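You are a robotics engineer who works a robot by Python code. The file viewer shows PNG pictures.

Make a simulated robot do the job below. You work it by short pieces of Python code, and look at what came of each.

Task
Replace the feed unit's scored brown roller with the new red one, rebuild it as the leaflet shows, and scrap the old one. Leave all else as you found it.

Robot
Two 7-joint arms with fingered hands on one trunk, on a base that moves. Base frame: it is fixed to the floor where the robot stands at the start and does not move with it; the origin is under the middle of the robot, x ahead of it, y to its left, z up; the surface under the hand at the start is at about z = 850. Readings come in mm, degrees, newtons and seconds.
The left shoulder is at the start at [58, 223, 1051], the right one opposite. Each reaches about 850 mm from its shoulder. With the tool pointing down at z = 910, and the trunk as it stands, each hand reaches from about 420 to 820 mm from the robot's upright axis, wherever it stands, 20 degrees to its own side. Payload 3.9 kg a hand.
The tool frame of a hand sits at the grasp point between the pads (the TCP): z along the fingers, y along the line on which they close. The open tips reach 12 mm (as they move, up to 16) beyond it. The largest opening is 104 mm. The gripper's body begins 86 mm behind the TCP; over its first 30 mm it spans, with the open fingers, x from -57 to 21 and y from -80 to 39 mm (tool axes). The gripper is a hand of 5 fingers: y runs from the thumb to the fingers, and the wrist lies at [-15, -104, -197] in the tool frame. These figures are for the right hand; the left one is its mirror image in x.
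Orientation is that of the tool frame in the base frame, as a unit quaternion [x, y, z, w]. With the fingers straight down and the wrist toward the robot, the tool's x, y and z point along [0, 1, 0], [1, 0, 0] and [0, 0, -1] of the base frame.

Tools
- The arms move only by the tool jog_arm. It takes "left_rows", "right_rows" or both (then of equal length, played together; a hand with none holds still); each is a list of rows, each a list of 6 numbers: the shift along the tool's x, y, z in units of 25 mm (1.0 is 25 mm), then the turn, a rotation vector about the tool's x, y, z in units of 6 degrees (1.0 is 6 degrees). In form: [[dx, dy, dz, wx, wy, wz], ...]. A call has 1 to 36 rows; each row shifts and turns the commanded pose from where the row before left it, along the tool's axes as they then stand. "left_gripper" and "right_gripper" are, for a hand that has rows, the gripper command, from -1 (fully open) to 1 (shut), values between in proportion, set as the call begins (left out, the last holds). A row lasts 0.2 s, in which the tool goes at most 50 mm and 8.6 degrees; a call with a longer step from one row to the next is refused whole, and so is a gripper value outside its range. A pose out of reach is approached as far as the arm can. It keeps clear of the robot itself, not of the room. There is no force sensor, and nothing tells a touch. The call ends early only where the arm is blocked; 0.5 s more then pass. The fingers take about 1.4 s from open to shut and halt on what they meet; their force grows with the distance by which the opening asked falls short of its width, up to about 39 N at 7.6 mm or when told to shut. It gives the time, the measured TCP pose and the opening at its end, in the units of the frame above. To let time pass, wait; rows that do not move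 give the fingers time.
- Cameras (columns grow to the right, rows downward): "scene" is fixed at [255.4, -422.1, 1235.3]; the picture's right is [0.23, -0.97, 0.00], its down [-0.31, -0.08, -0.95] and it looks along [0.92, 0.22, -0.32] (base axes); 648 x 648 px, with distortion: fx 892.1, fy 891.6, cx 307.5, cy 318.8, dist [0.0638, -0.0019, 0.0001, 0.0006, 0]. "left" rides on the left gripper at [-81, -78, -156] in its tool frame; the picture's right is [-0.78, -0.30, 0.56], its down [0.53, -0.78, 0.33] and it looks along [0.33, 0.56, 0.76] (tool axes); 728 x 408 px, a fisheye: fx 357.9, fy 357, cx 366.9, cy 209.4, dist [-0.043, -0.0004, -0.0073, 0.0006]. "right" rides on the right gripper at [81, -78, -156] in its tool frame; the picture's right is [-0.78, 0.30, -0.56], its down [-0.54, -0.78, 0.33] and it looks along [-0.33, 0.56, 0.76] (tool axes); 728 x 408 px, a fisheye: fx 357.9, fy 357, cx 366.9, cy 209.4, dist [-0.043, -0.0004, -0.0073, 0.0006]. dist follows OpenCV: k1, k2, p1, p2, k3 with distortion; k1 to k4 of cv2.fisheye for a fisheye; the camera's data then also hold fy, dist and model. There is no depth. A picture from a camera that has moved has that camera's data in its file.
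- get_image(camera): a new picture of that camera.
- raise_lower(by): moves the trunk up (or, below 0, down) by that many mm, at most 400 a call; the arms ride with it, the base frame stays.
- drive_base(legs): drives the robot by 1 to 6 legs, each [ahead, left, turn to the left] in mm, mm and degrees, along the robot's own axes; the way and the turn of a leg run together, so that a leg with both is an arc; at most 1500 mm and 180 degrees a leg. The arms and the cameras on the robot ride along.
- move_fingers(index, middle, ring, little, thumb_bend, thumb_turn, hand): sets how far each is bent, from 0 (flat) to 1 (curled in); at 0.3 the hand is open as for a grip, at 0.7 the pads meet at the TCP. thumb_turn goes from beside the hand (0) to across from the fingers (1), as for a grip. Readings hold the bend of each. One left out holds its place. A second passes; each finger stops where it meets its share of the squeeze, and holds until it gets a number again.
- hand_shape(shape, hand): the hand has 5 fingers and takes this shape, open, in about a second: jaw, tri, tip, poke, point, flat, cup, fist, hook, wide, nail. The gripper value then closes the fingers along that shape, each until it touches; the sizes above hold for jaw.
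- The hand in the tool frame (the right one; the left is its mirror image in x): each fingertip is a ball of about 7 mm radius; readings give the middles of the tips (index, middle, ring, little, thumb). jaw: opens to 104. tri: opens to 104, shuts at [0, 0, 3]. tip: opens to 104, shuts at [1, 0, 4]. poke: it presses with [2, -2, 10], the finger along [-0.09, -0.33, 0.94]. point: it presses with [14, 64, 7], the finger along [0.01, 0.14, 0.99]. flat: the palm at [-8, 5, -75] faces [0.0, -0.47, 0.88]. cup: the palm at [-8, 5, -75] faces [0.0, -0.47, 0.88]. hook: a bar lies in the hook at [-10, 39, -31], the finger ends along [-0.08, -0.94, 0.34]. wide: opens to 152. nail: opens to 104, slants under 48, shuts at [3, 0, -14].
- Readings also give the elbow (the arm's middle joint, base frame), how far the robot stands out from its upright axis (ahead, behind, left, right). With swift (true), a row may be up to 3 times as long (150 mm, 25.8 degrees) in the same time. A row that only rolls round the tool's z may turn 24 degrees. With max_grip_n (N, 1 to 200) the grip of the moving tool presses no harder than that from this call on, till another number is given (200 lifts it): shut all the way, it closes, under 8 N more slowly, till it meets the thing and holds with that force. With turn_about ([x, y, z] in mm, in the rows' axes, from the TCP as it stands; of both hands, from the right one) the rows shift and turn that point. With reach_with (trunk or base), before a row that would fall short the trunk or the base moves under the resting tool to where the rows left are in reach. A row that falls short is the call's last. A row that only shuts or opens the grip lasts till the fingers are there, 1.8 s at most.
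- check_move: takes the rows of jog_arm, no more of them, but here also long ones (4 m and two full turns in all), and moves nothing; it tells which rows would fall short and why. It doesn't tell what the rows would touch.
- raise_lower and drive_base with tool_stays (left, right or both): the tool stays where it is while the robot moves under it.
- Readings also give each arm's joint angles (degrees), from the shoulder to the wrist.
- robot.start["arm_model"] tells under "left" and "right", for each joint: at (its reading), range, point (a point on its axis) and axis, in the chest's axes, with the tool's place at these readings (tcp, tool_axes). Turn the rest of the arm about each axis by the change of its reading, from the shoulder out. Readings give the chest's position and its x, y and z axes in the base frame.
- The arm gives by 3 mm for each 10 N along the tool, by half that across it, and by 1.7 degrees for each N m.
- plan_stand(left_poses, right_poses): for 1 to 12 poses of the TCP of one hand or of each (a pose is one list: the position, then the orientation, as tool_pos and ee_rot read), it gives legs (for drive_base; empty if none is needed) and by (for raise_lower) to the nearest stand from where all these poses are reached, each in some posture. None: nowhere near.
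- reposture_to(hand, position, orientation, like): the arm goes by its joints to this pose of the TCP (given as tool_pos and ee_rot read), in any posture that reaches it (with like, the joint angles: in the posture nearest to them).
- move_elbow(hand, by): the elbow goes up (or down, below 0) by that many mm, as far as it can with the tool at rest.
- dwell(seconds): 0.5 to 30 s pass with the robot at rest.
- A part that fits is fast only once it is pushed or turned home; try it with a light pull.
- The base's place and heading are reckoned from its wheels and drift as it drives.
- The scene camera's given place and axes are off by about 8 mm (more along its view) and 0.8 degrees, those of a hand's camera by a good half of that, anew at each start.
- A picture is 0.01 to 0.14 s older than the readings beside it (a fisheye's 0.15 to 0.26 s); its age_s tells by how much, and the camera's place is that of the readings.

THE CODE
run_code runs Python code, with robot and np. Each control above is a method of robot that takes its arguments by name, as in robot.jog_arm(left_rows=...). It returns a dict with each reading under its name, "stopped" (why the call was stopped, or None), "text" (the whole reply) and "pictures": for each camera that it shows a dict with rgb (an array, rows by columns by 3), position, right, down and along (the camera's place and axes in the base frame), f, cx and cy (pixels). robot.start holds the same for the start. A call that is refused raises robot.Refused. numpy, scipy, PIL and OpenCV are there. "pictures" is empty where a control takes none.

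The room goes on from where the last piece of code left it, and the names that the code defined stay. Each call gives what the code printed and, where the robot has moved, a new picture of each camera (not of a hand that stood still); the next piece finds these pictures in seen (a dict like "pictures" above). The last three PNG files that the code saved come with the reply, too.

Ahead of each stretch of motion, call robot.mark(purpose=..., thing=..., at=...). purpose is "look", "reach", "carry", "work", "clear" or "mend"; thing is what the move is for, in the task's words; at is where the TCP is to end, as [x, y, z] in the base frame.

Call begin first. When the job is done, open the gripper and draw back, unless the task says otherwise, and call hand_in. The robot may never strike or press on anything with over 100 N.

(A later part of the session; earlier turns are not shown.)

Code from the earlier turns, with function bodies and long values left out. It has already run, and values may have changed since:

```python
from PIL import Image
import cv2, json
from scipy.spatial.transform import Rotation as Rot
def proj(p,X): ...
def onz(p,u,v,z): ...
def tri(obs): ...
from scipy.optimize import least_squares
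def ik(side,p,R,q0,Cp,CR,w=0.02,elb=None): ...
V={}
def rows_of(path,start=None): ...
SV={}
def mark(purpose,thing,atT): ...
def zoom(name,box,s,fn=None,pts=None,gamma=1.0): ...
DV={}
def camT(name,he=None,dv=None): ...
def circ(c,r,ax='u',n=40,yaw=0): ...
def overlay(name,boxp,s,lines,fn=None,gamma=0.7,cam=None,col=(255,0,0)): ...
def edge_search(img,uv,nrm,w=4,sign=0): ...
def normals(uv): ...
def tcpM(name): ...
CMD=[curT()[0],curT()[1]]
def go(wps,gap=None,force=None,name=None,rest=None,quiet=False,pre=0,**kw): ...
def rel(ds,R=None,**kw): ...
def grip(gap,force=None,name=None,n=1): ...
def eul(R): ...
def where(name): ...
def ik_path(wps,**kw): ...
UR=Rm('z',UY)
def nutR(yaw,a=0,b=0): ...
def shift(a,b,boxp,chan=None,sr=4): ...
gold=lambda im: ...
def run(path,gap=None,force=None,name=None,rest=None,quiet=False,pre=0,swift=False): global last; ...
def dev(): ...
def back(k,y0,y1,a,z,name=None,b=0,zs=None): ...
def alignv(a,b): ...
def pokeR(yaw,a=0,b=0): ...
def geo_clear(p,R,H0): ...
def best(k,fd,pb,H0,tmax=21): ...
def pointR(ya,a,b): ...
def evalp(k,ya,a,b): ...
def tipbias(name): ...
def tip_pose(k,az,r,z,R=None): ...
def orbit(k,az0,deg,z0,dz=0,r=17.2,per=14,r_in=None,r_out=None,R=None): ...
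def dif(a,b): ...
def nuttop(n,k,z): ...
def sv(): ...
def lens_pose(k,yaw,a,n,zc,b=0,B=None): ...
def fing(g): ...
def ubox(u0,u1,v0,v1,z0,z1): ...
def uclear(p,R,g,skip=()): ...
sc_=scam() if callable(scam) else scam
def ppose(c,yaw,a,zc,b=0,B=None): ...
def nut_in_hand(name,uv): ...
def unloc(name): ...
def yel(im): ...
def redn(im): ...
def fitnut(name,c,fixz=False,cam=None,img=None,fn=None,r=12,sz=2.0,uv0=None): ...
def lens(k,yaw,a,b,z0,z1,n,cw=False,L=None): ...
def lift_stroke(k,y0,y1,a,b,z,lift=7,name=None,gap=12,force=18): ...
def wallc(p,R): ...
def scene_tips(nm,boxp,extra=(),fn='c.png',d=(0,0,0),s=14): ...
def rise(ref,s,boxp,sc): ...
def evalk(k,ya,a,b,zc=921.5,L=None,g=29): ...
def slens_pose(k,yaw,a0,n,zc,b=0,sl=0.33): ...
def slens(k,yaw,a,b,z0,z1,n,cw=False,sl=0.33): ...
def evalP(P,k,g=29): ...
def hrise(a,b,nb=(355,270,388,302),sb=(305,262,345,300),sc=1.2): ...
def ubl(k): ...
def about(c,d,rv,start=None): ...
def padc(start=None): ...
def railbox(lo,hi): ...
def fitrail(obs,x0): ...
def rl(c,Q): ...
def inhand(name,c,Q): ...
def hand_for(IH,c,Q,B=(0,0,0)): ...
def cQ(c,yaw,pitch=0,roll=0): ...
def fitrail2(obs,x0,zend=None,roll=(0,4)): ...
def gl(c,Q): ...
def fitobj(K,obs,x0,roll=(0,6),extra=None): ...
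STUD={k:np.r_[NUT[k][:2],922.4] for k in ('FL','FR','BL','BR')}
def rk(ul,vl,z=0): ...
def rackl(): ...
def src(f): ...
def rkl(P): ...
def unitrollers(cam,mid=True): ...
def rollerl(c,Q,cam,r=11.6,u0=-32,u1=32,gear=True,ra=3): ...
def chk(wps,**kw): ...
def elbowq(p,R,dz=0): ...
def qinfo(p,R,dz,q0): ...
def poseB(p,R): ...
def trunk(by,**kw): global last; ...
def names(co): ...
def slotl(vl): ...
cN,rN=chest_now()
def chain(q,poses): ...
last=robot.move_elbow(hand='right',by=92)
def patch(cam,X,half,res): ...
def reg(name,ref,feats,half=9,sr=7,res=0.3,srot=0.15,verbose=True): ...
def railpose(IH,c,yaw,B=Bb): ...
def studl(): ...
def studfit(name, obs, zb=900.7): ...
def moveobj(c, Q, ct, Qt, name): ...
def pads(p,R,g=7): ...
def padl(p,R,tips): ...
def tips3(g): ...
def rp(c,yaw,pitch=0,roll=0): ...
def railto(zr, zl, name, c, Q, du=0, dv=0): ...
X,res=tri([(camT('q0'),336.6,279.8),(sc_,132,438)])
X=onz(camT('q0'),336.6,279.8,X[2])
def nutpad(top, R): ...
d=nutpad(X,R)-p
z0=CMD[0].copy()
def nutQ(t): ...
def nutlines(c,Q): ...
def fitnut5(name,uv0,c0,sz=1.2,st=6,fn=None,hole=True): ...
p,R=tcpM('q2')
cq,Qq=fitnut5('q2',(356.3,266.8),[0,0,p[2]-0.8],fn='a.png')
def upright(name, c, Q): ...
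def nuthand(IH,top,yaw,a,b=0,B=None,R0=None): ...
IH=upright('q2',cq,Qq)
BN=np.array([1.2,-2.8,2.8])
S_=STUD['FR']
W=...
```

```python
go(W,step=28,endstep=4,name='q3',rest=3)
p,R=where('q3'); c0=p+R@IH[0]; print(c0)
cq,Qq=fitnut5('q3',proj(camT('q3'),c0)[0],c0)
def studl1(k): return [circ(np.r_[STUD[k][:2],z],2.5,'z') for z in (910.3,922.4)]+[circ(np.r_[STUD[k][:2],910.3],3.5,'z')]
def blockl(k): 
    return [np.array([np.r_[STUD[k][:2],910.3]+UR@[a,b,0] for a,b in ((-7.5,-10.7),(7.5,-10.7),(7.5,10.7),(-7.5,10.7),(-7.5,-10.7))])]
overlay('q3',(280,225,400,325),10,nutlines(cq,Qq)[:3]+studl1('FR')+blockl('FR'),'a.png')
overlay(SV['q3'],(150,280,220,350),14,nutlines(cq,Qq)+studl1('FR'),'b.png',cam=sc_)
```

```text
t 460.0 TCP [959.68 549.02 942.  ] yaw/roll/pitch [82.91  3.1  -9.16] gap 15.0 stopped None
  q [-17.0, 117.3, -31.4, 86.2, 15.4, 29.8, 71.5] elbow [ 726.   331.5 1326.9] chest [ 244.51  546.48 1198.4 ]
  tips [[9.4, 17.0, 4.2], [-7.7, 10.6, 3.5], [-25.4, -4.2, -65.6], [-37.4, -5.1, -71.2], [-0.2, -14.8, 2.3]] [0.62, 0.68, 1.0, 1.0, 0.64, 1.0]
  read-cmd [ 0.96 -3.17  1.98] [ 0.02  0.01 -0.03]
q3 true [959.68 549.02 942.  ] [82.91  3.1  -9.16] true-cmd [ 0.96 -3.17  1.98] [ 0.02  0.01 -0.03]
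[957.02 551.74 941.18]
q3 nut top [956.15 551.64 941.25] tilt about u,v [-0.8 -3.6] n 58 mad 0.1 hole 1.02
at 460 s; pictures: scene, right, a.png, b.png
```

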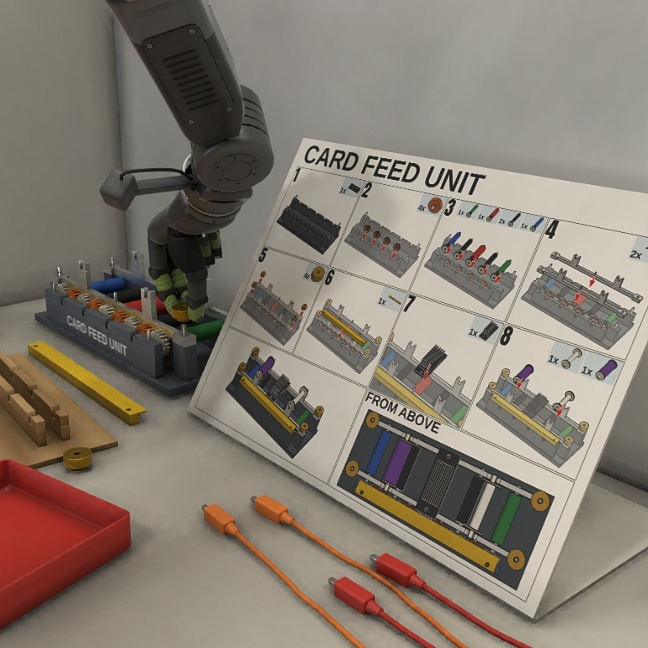

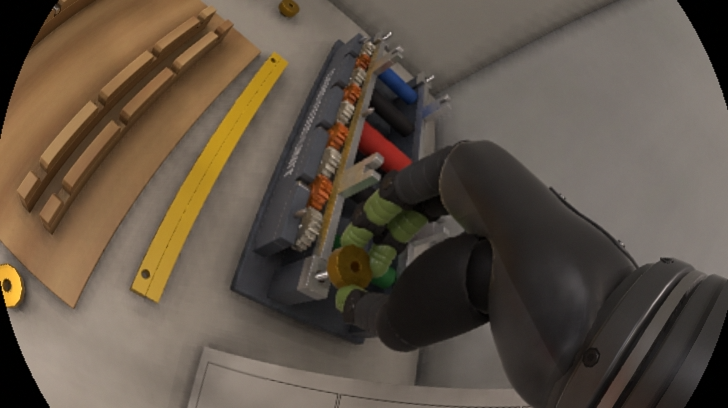

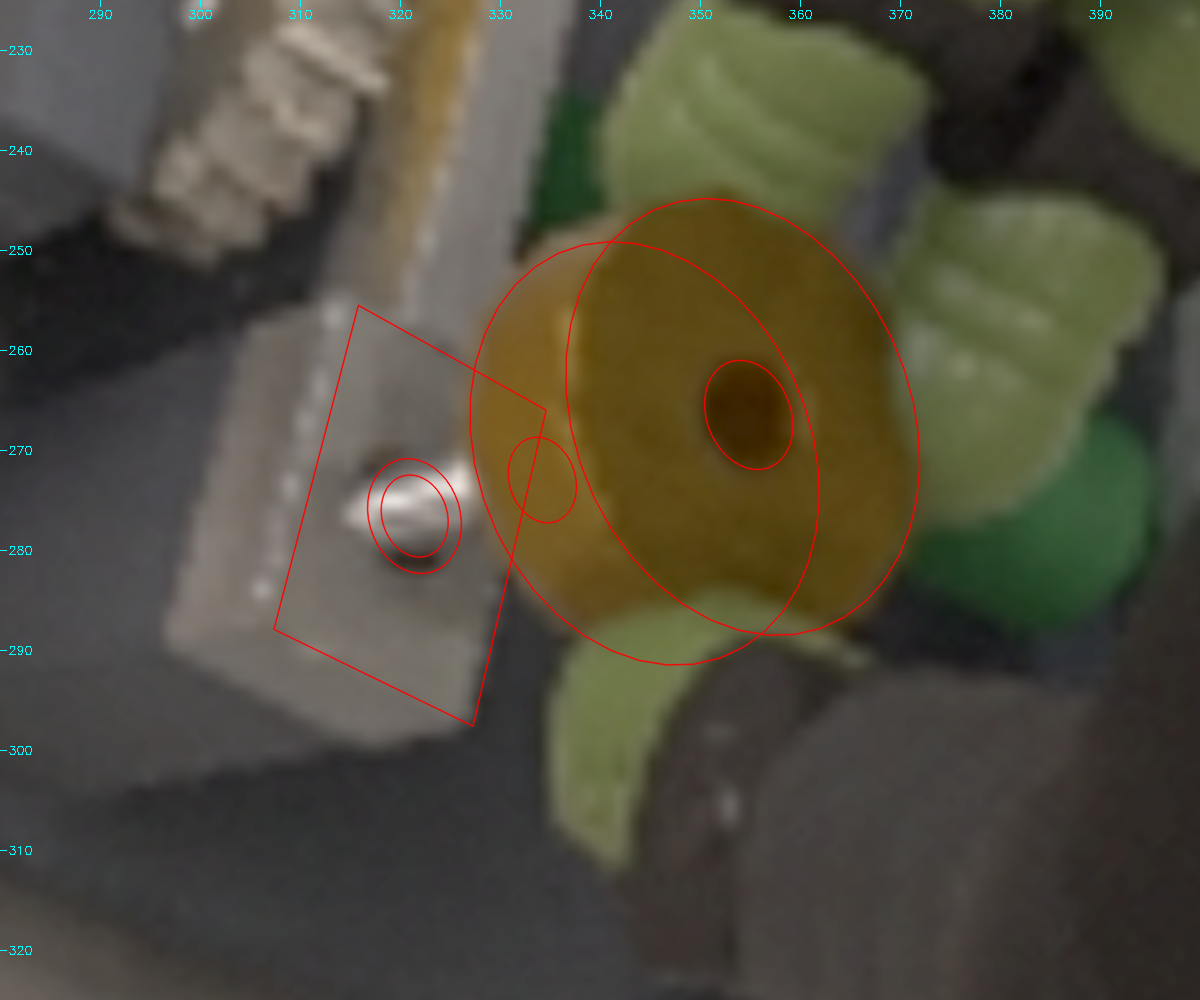

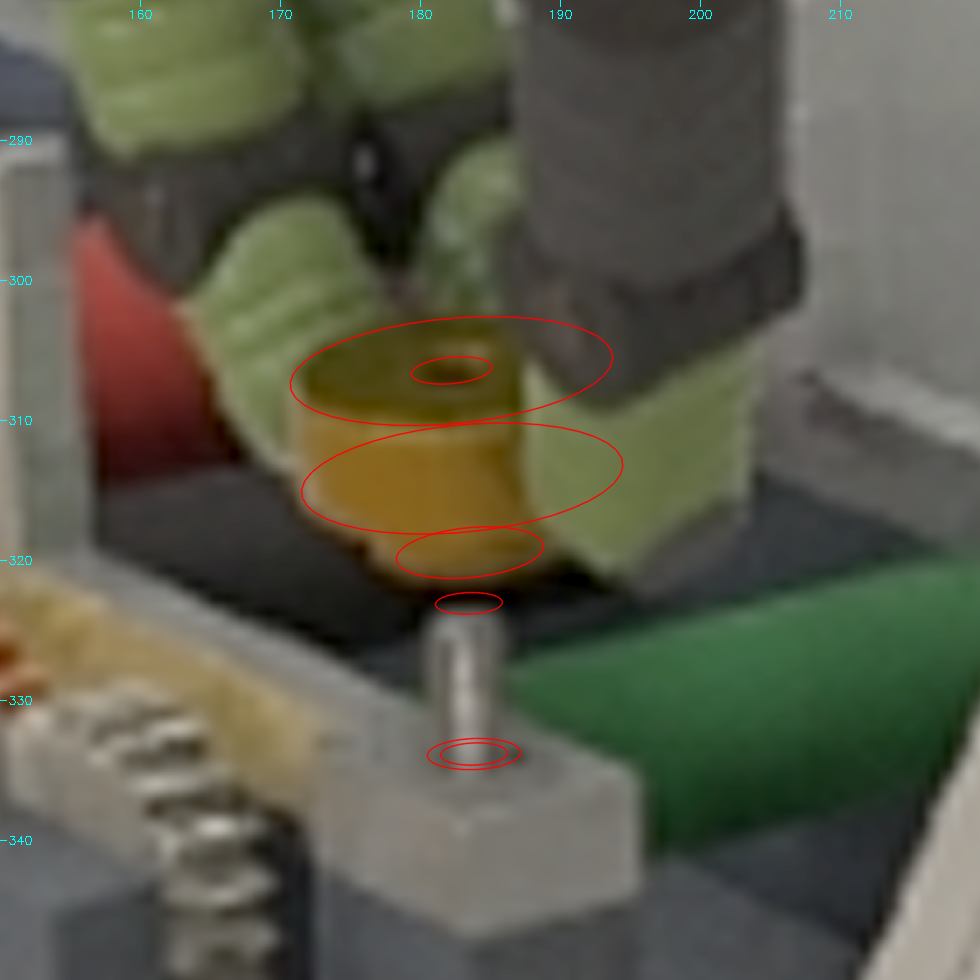

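```python
cam=camT('q3')
def blk(k,a,b,z=910.3): return np.r_[STUD[k][:2],z]+UR@[a,b,0]
for lab,P in (('fr-out',blk('FR',-7.5,-10.7)),('back-out',blk('FR',7.5,-10.7)),('fr-in',blk('FR',-7.5,10.7)),('fr-out-b',blk('FR',-7.5,-10.7,900.7)),('stud',blk('FR',0,0))):
    print(lab,'scene',proj(sc_,P)[0].round(1),'hand',proj(cam,P)[0].round(1))
a=zoom('q3',(292,250,337,305),16,gamma=0.8); b=zoom(SV['q3'],(165,297,205,352),16)
Image.fromarray(np.hstack([a,b])).save('a.png')
```

```text
fr-out scene [183.5 338. ] hand [307.3 287.9]
back-out scene [195.4 335. ] hand [327.3 297.6]
fr-in scene [172.3 332.7] hand [315.8 255.5]
fr-out-b scene [183.8 346.6] hand [298.2 290.1]
stud scene [183.8 333.8] hand [321.4 276.6]
at 460 s; pictures: a.png
```

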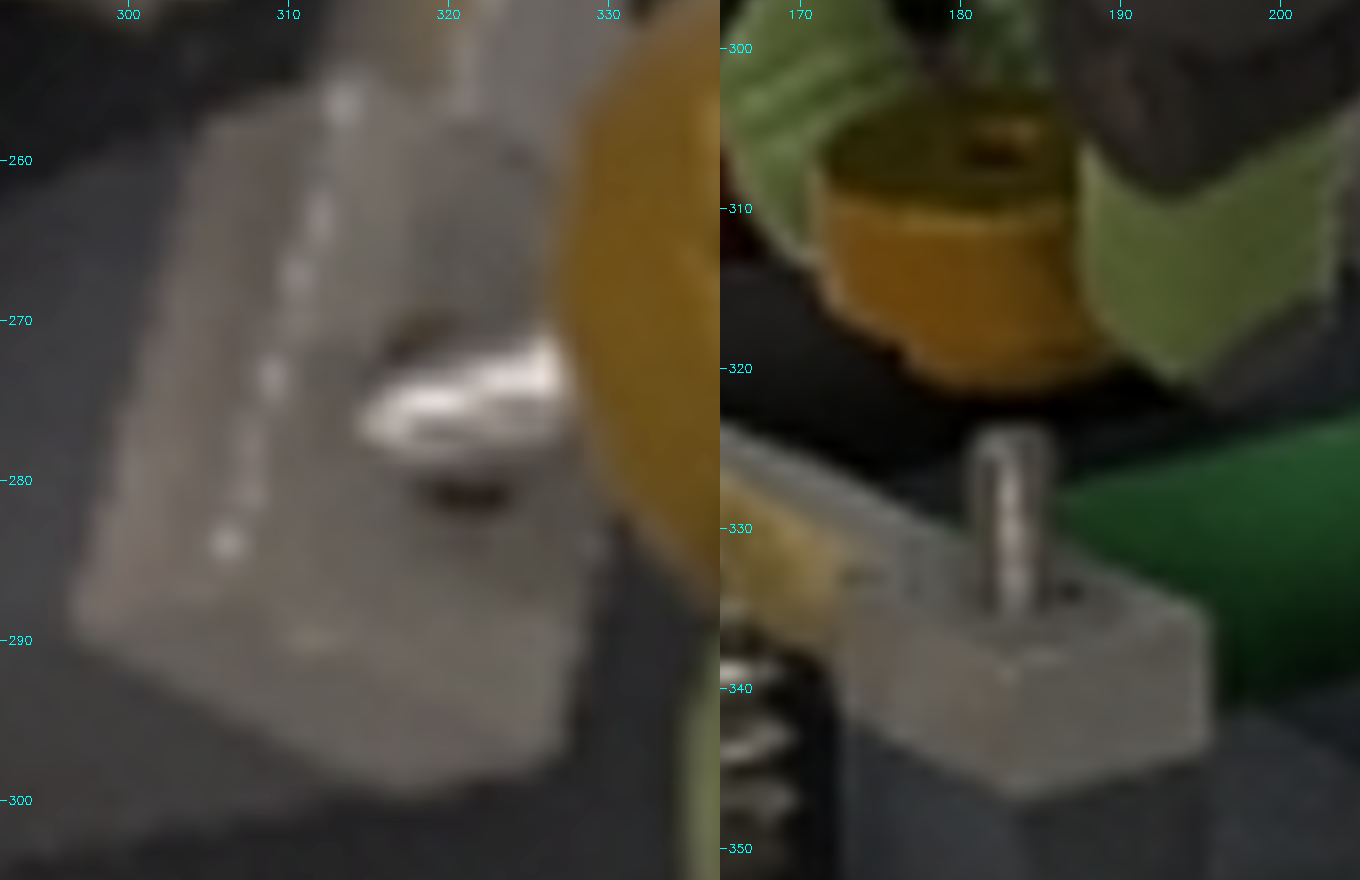

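```python
def camfit(name,obs,sp=1.5,sr=0.2):
    DV.pop(name,None)
    def f(x):
        c=camT(name,dv=x); return np.concatenate([(proj(c,P)[0]-uv)/0.5 for P,uv in obs]+[x[:3]/sp,x[3:]/sr])
    s=least_squares(f,np.zeros(6)); DV[name]=s.x; print('dv',s.x.round(2),(f(s.x)[:2*len(obs)]*0.5).round(1))
camfit('q3',[(blk('FR',-7.5,-10.7),(305.3,286.7)),(blk('FR',7.5,-10.7),(326.7,296.7)),(blk('FR',-7.5,10.7),(313.5,255)),(blk('FR',-7.5,-10.7,900.7),(296.3,289.3)),(blk('FR',0,0),(319.7,275.8))])
cam=camT('q3')
X,res=tri([(cam,354.9,266.5),(sc_,182.5,306.4)]); print(X,res,X-STUD['FR'])
for z_ in (940,941,942): print(z_,(onz(cam,354.9,266.5,z_)-STUD['FR']).round(2),(onz(sc_,182.5,306.4,z_)-STUD['FR']).round(2))
```

```text
dv [ 0.92 -0.13  0.25  0.04 -0.02 -0.07] [ 0.3  0.4 -1.1  0.1  0.6 -0.4  0.2  0.   0.1 -0.1]
[956.94 551.65 941.33] [array([-0.7, -0.5]), array([ 0.4, -0.2])] [-0.32 -0.45 18.93]
940 [ 1.24  0.27 17.6 ] [ 1.27  2.67 17.6 ]
941 [ 0.45 -0.31 18.6 ] [-0.42  0.08 18.6 ]
942 [-0.34 -0.89 19.6 ] [-2.11 -2.5  19.6 ]
at 460 s; pictures: none, as the robot has not moved
```

```python
z0=CMD[0]+[0.2,0.45,0]
run([(z0+[0,0,dz],CMD[1]) for dz in (-1.8,-3.5,-5,-6.5,-8)],name='q4')
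def pair(n,hb=(292,235,382,305),sb=(160,295,210,350),fn='a.png'):
    a=zoom(n,hb,11,gamma=0.8); b=zoom(SV[n],sb,14); h=min(a.shape[0],b.shape[0])
    Image.fromarray(np.hstack([a[:h],b[:h]])).save(fn)
pair('q4')
print(shift(SV['q3'],SV['q4'],(171,303,186,322),gold,sr=10))
```

```text
t 461.5 TCP [960.25 549.42 934.9 ] yaw/roll/pitch [82.91  3.1  -9.16] gap 15.0 stopped None
  q [-18.1, 116.3, -30.3, 85.8, 15.1, 29.2, 71.2] elbow [ 725.55  331.8  1323.3 ] chest [ 244.51  546.48 1198.4 ]
  tips [[9.4, 17.0, 4.2], [-7.7, 10.6, 3.5], [-25.4, -4.2, -65.6], [-37.4, -5.1, -71.2], [-0.2, -14.8, 2.3]] [0.62, 0.68, 1.0, 1.0, 0.64, 1.0]
  read-cmd [ 1.33 -3.22  2.88] [ 0.02  0.01 -0.03]
(0.15, 7.2, 0.99)
at 462 s; pictures: scene, right, a.png
```

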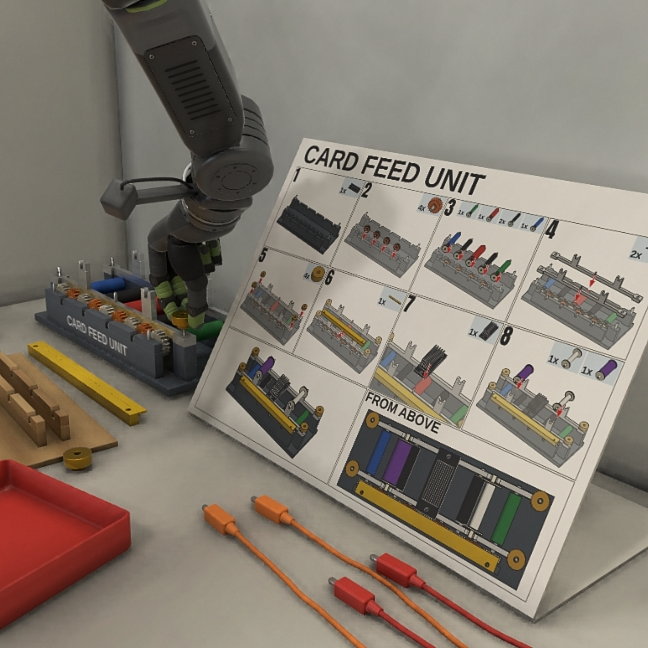

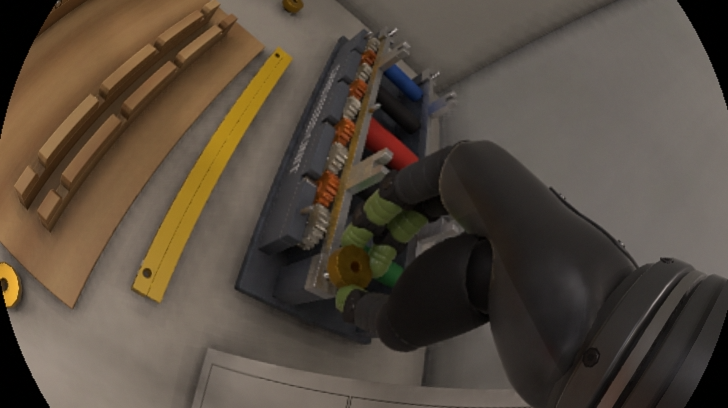

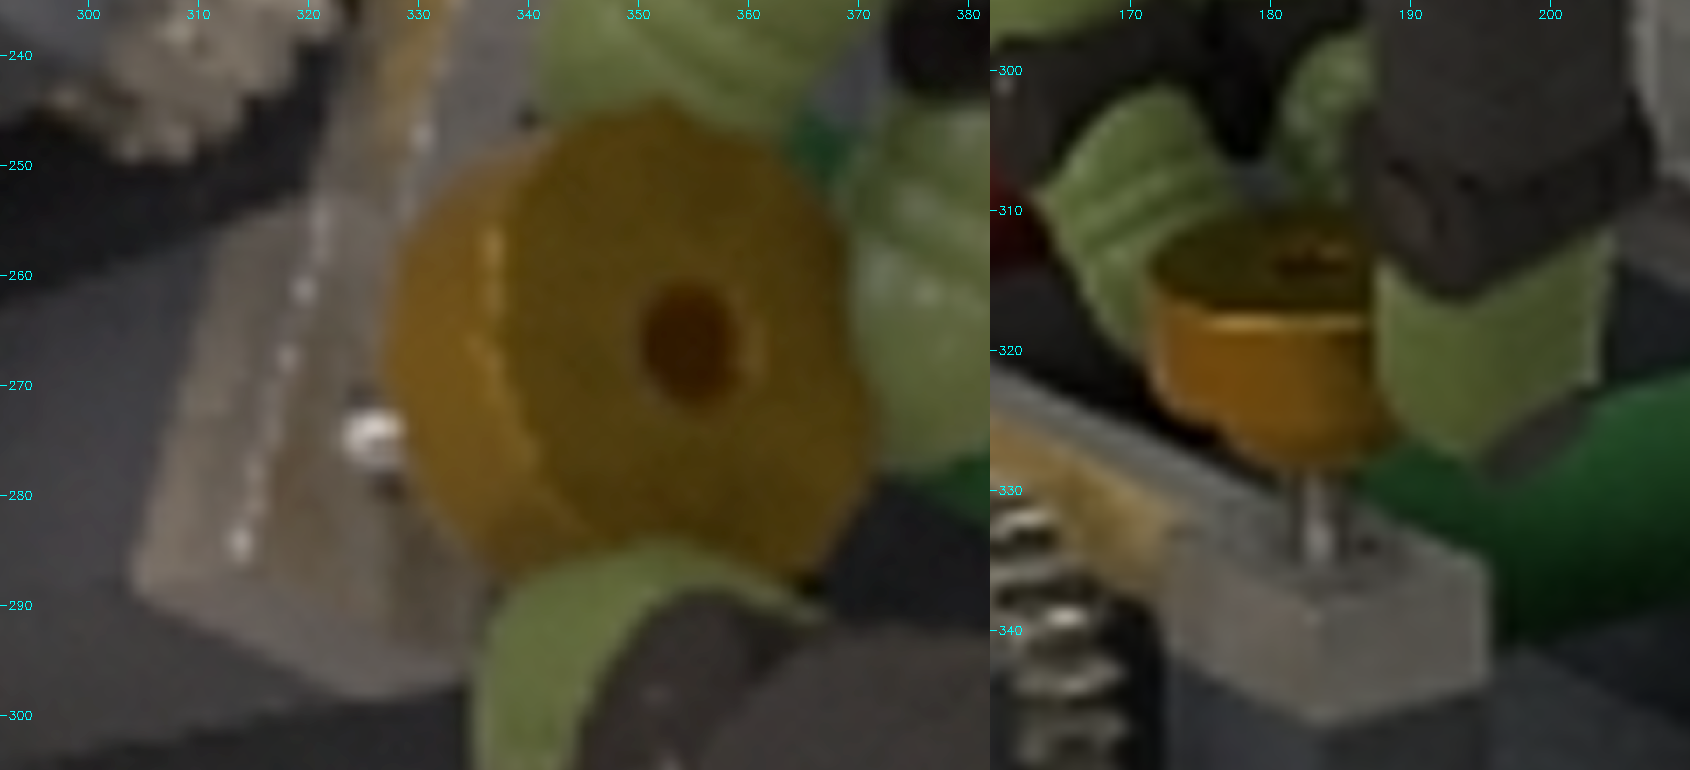

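```python
mark('work','thumb nut',STUD['FR'])
p,R=tcpM('q4'); cB_=CMD[0]+CMD[1]@upright('q3',X,np.eye(3))[0]; print(cB_, STUD['FR'][:2]-cB_[:2])
z0=CMD[0].copy()
P1=[(z0+[0,0,dz],CMD[1]) for dz in (-2.5,-4.8,-6.3)]
P2=[about(cB_,[0,0,-6.3-0.8*i/11],[0,0,-a_]) for i,a_ in enumerate(np.cumsum([4,8,8.4,8.4,8.4,8.4,8.4,8.4,8.4,8.4,8,4]))]
r_chk=robot.check_move(right_rows=rows_of(P1+P2,start=CMD)); print(r_chk['text'][:200])
q=last['right_joint angles']
for p_,R_ in P2[::2]:
    q,e,pts=ik('right',p_,R_,q,cN,rN); print(q.round(0),round(e,1),pts[3].round(0))
run(P1,name='q5'); pair('q5')
print(shift(SV['q4'],SV['q5'],(171,310,186,326),gold,sr=10))
```

```text
[955.13 555.43 931.  ] [ 2.13 -3.33]
every row is in reach
right fingertips at the last pose, as now bent (base frame): [[1115.0, -101.0, 923.0], [1099.0, -109.0, 926.0], [1080.0, -100.0, 995.0], [1071.0, -108.0, 1002.0], [1086.0, -86.0,
[-19. 116. -29.  88.  16.  24.  72.] 0.0 [ 728.  326. 1318.]
[-15. 117. -32.  96.  23.   7.  79.] 0.0 [ 721.  323. 1330.]
[-15. 119. -30. 103.  30. -10.  86.] 0.0 [ 720.  326. 1335.]
[-19. 119. -24. 106.  37. -27.  93.] 0.0 [ 724.  338. 1336.]
[-27. 121. -15. 107.  46. -41. 102.] 0.0 [ 732.  361. 1336.]
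[-35. 125.  -7. 105.  57. -51. 111.] 0.0 [ 740.  393. 1338.]
t 462.6 TCP [959.96 550.19 928.1 ] yaw/roll/pitch [82.91  3.07 -9.05] gap 14.9 stopped None
  q [-18.8, 115.5, -29.7, 85.6, 14.8, 28.8, 70.9] elbow [ 727.62  328.48 1316.9 ] chest [ 244.67  546.59 1198.4 ]
  tips [[10.1, 16.2, 4.9], [-7.7, 10.6, 3.5], [-25.4, -4.2, -65.6], [-37.4, -5.1, -71.2], [0.2, -13.8, 2.1]] [0.62, 0.67, 1.0, 1.0, 0.64, 1.0]
  read-cmd [ 1.04 -2.45  2.38] [-0.01  0.12 -0.03]
(0.0, 4.51, 0.98)
at 463 s; pictures: scene, right, a.png
```

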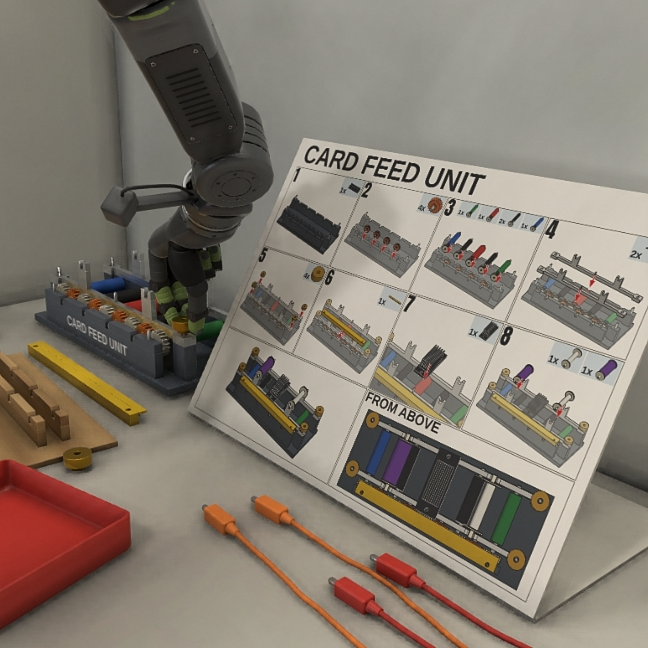

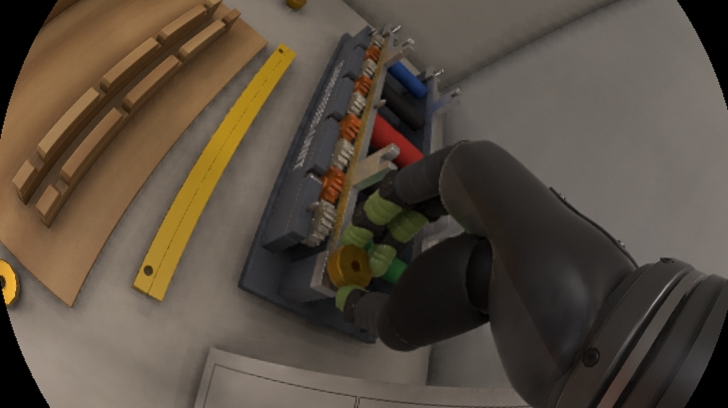

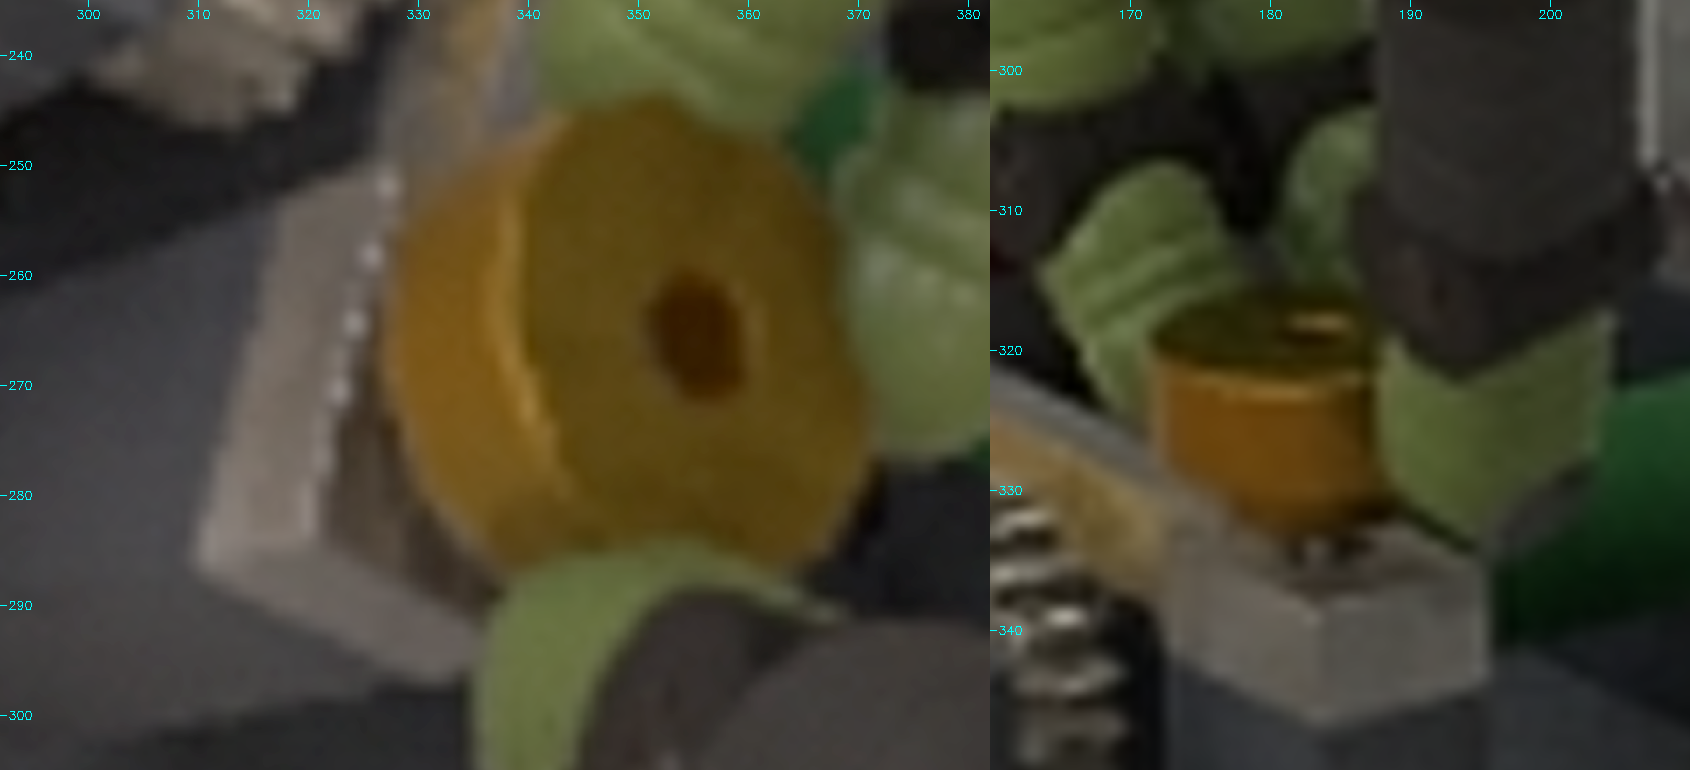

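```python
cB_=cB_+[0.3,-0.3,0]
st=(CMD[0].copy(),CMD[1].copy())
P2=[about(cB_,[0,0,-0.8*(i+1)/7],[0,0,-a_],start=st) for i,a_ in enumerate(np.cumsum([4,8,8.4,8.4,8.4,6,3]))]
run(P2,quiet=True)
grip(29,name='q6',n=2)
p,R=tcpM('q6'); cq=fitnut('q6',np.r_[STUD['FR'][:2],927.9],fixz=True,fn='b.png'); print('nut-stud',cq-STUD['FR'])
a=zoom(SV['q6'],(140,280,220,350),10); b=zoom(SV['g0'],(140,280,220,350),10); Image.fromarray(np.hstack([a,b])).save('a.png')
print(rise('g0',SV['q6'],(176,311,191,336),0.89))
```

```text
t 466.3 TCP [958.82 547.8  926.6 ] yaw/roll/pitch [37.55 -3.9  -8.69] gap 27.7 stopped None
  q [-13.8, 117.8, -29.2, 105.1, 34.2, -18.7, 87.3] elbow [ 719.75  325.43 1334.  ] chest [ 244.6   546.17 1199.2 ]
  tips [[7.9, 21.6, 4.1], [-8.7, 23.2, 3.8], [-25.2, -7.1, -55.8], [-35.7, -7.7, -61.9], [0.9, -22.2, 3.0]] [0.59, 0.59, 0.95, 0.96, 0.6, 1.0]
  read-cmd [ 2.77 -3.07  1.68] [ 0.51 -0.08  0.31]
q6 nut top at [958.83 551.44 927.9 ] n 70 mad 0.12
nut-stud [ 1.57 -0.66  5.5 ]
-5.191011235955056
at 466 s; pictures: scene, right, b.png, a.png
```

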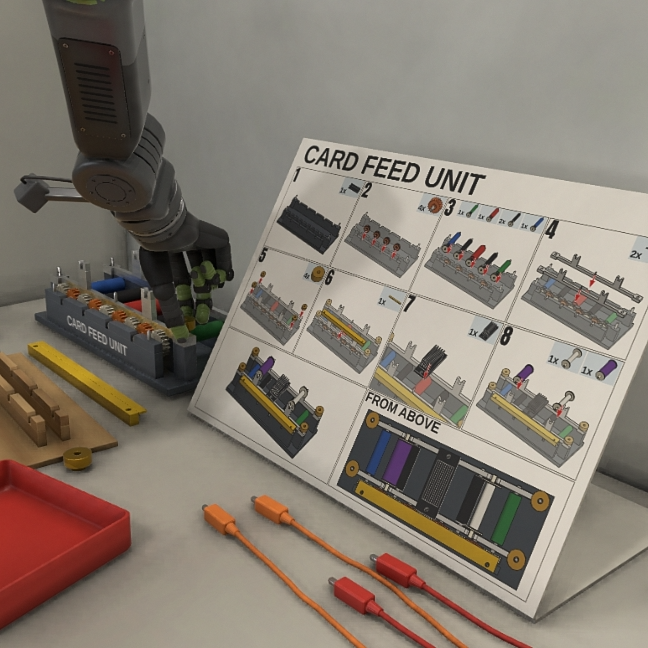

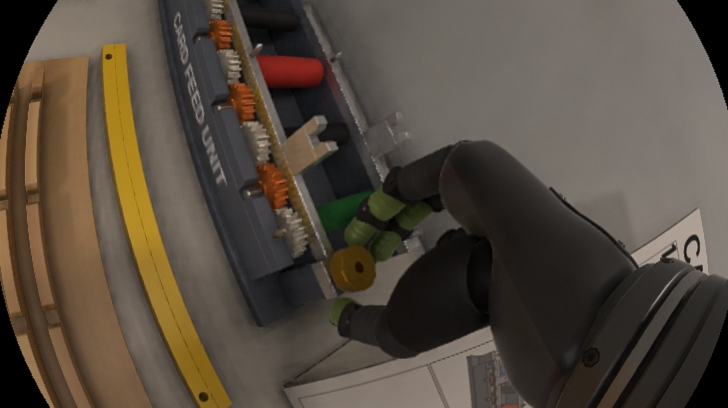

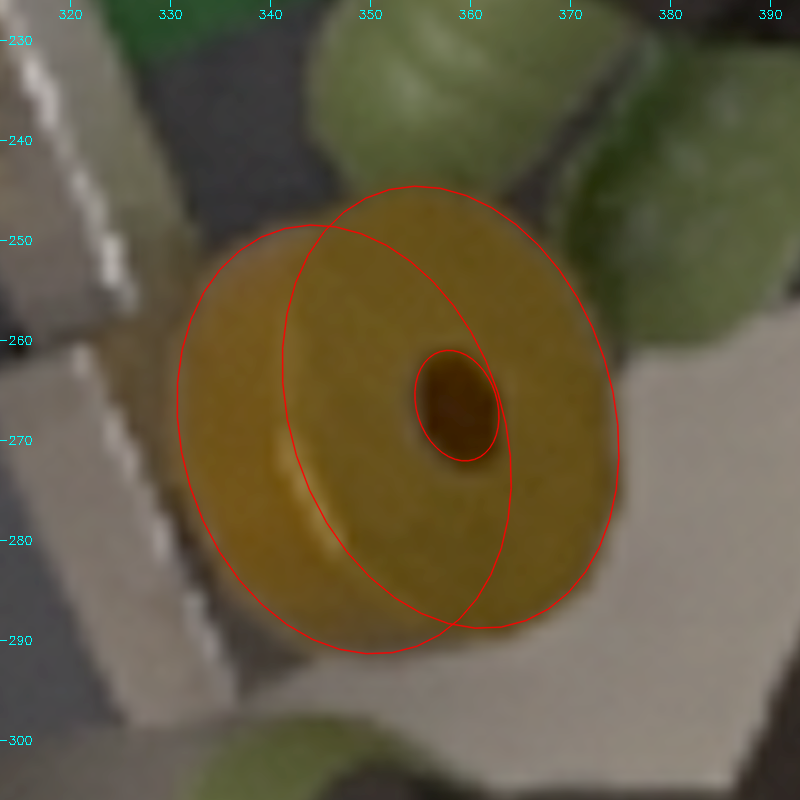

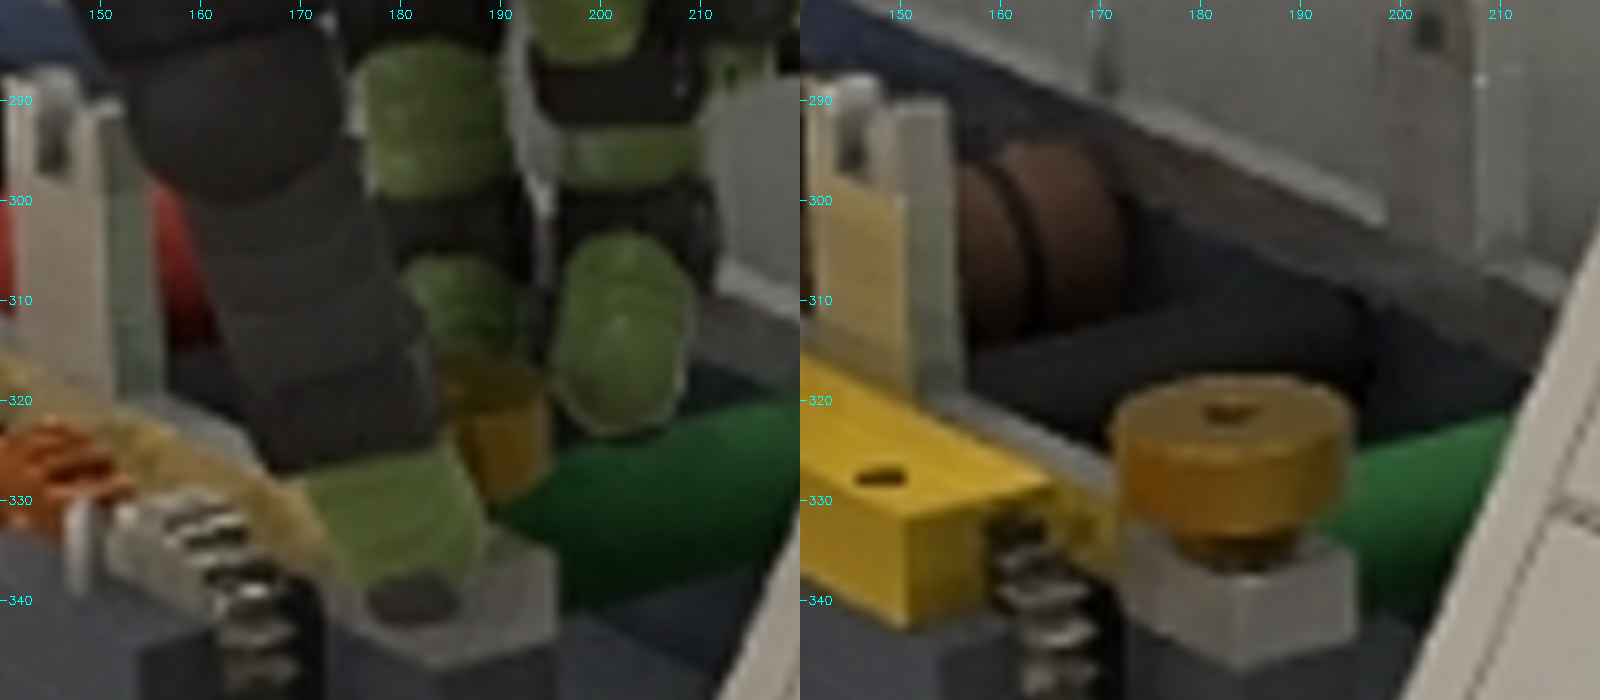

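```python
BN=np.array([1.3,-2.5,2.0])
FRB=(176,311,191,336)
P=lens('FR',40,-6,0,923.4,922.6,3,cw=True)[2:]
print(np.round(rows_of(P[:2],start=CMD),2))
run(P,name='q7')
print('above seat',rise('g0',SV['q7'],FRB,0.89))
a=zoom(SV['q7'],(140,280,220,350),10); b=zoom(SV['g0'],(140,280,220,350),10); Image.fromarray(np.hstack([a,b])).save('a.png')
```

```text
[[ 0.11 -0.31 -0.12  0.64  0.47 -0.46]
 [-0.36  0.06  0.04  0.    0.    0.  ]]
t 473.1 TCP [947.06 566.06 928.6 ] yaw/roll/pitch [40.01 -4.37 -4.16] gap 27.9 stopped None
  q [-23.3, 125.7, -25.5, 103.3, 39.4, -10.4, 90.4] elbow [ 724.41  371.72 1358.9 ] chest [ 244.6   546.17 1199.  ]
  tips [[7.9, 21.6, 4.1], [-8.9, 22.2, 2.4], [-25.2, -7.1, -55.8], [-37.3, -8.2, -61.8], [1.2, -21.1, 3.1]] [0.59, 0.59, 0.95, 0.96, 0.6, 1.0]
  read-cmd [ 0.75 -3.37  2.43] [ 0.23 -0.31  0.32]
above seat 1.5617977528089886
at 473 s; pictures: scene, right, a.png
```

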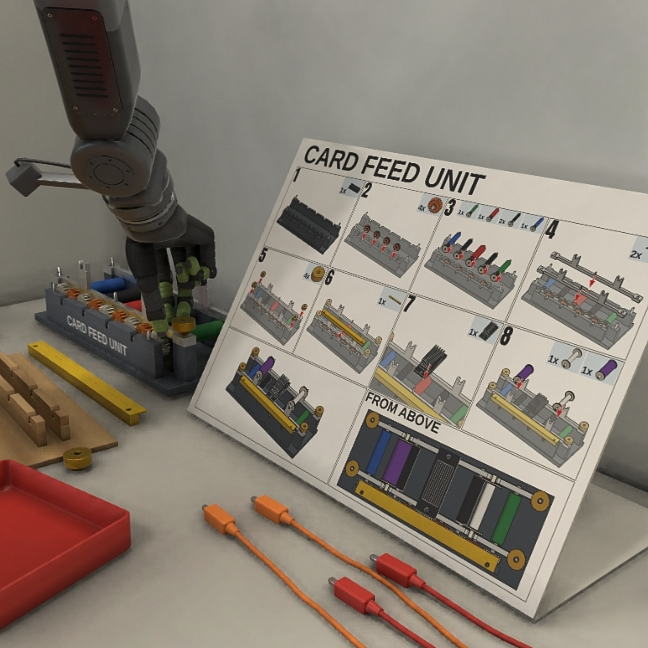

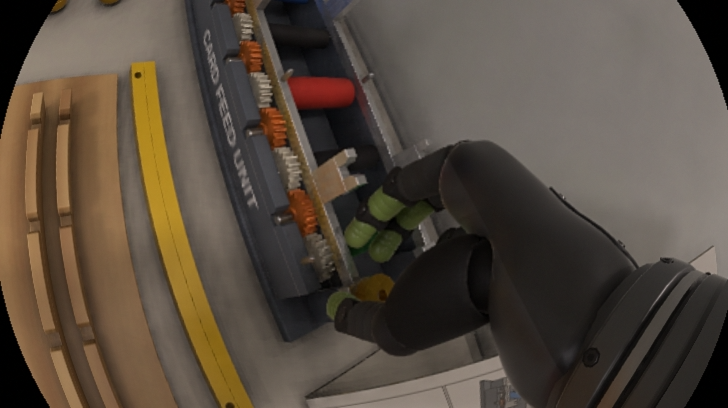

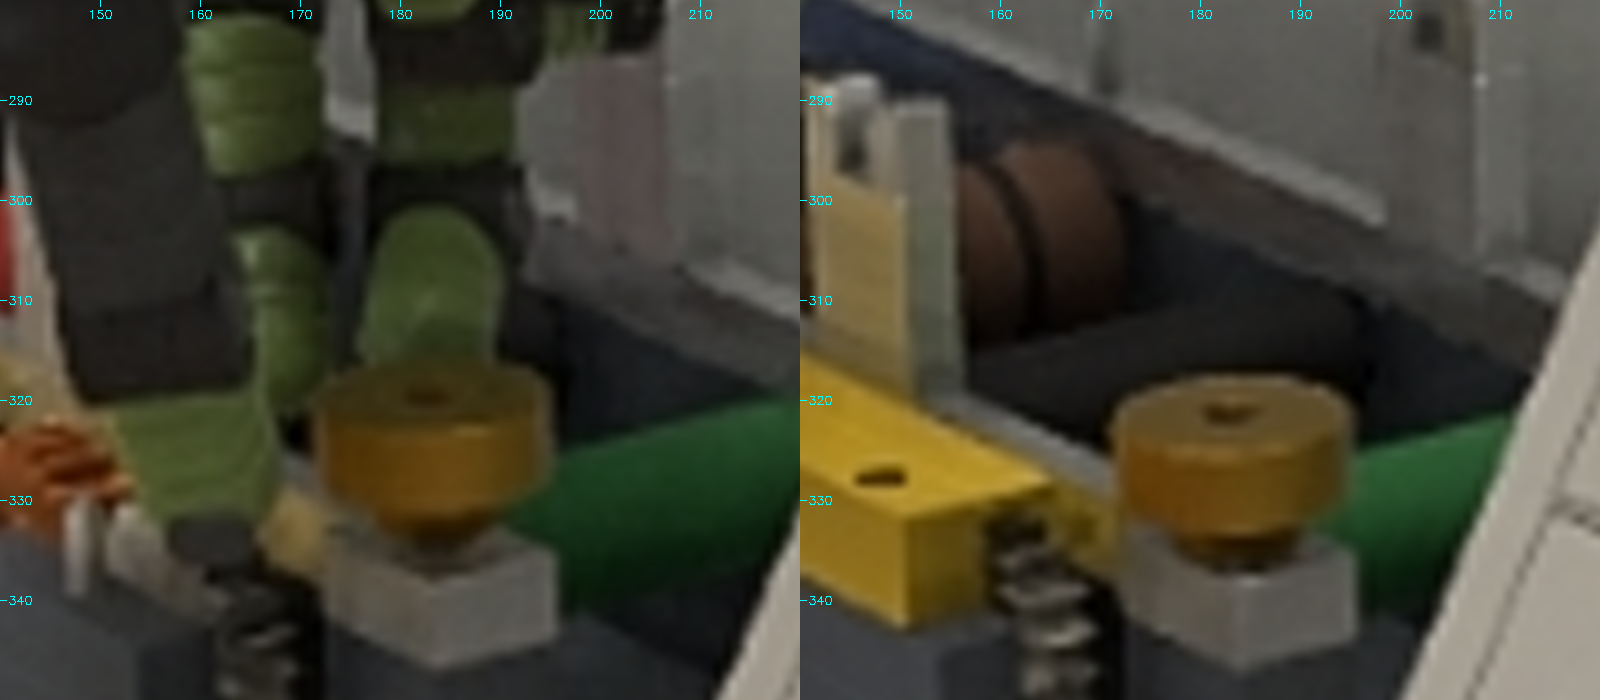

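```python
run(lens('FR',40,-6,0,922.4,921.2,3,cw=True),name='q8')
print('above seat',rise('g0',SV['q8'],FRB,0.89))
a=zoom(SV['q8'],(140,280,220,350),10); b=zoom(SV['g0'],(140,280,220,350),10); Image.fromarray(np.hstack([a,b])).save('a.png')
```

```text
t 480.3 TCP [946.35 566.54 928.2 ] yaw/roll/pitch [40.01 -4.37 -4.16] gap 28.3 stopped None
  q [-22.7, 125.4, -25.6, 103.5, 41.3, -10.7, 88.2] elbow [ 723.74  369.18 1357.7 ] chest [ 244.76  546.65 1199.  ]
  tips [[9.1, 20.4, 4.3], [-9.6, 21.7, 4.7], [-25.2, -7.1, -55.8], [-37.3, -8.2, -61.8], [-0.3, -21.4, 2.6]] [0.59, 0.59, 0.95, 0.96, 0.6, 1.0]
  read-cmd [ 0.05 -2.89  3.43] [ 0.23 -0.31  0.32]
above seat 0.6516853932584269
at 480 s; pictures: scene, a.png
```

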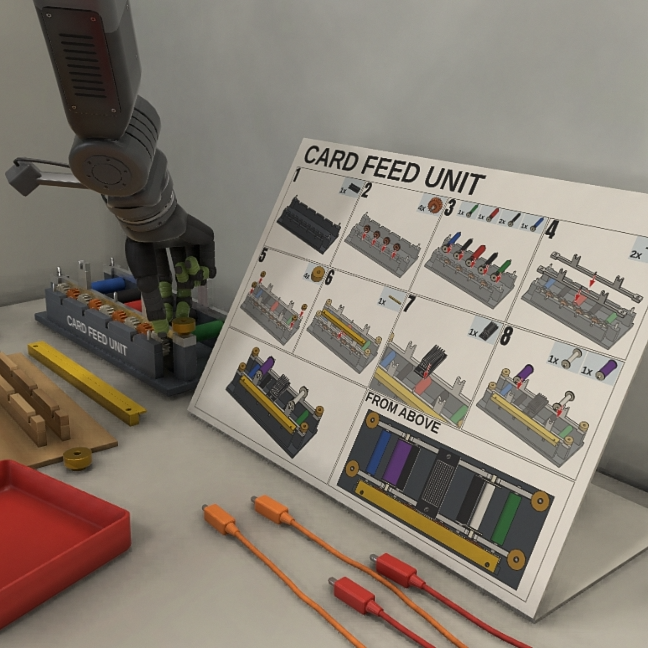

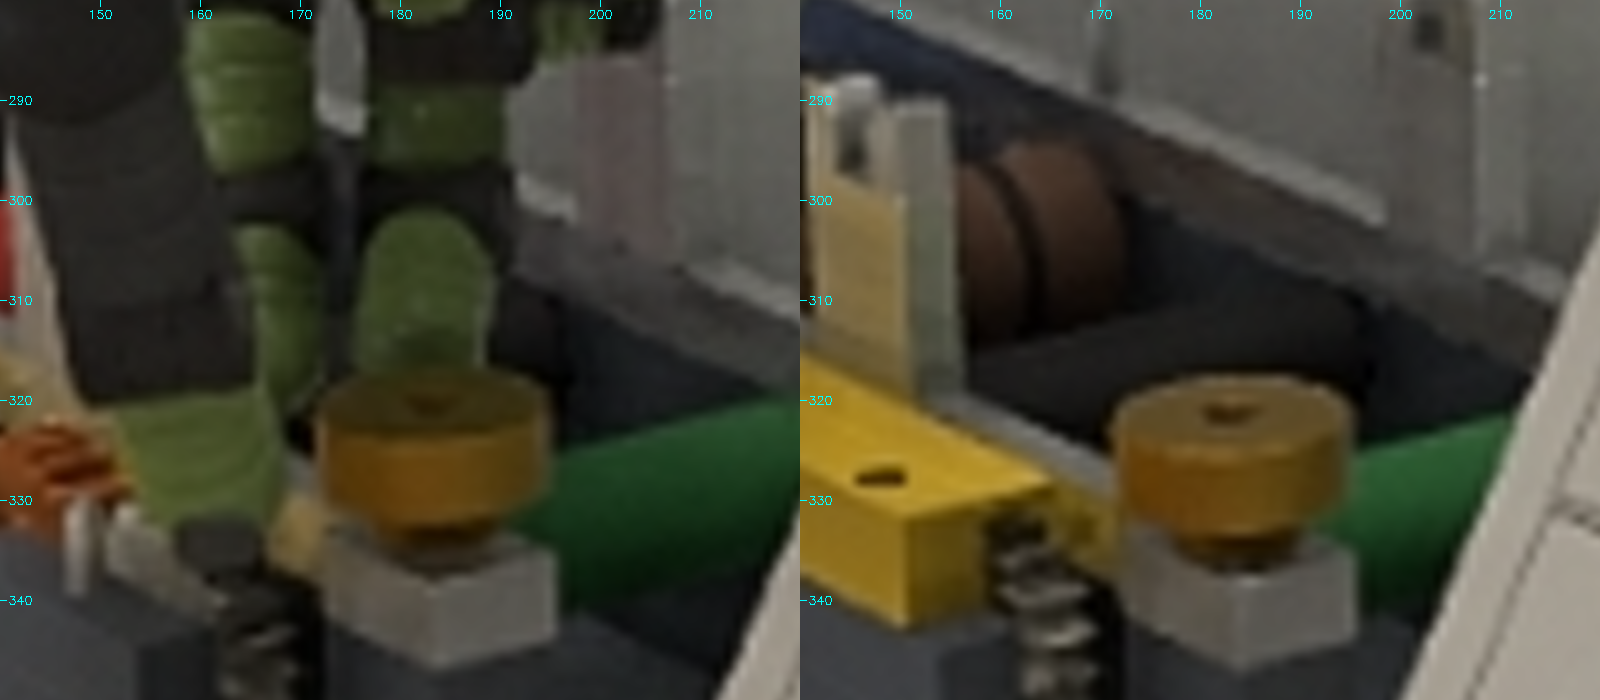

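```python
run(lens('FR',40,-6,0,920.8,920.2,2,cw=True),name='q9')
print('above seat',rise('g0',SV['q9'],FRB,0.89), shift(SV['q8'],SV['q9'],(172,318,195,337),gold))
a=zoom(SV['q9'],(140,280,220,350),10); b=zoom(SV['g0'],(140,280,220,350),10); Image.fromarray(np.hstack([a,b])).save('a.png')
print(shift(SV['m12'],SV['q9'],(65,315,165,365)))
```

```text
t 485.4 TCP [946.2  569.73 925.8 ] yaw/roll/pitch [40.   -4.55 -3.79] gap 30.8 stopped None
  q [-24.2, 126.3, -25.2, 103.1, 39.3, -10.0, 91.3] elbow [ 721.91  375.83 1359.1 ] chest [ 245.72  548.06 1199.5 ]
  tips [[8.2, 21.9, 4.2], [-9.6, 21.7, 4.7], [-25.2, -7.1, -55.8], [-37.3, -8.2, -61.8], [-0.3, -21.4, 2.6]] [0.59, 0.59, 0.95, 0.96, 0.58, 1.0]
  read-cmd [-0.1   0.3   2.03] [0.05 0.06 0.3 ]
above seat 0.02247191011235955 (0.16, 0.54, 0.99)
(-0.04, -0.0, 0.78)
at 485 s; pictures: scene, a.png
```

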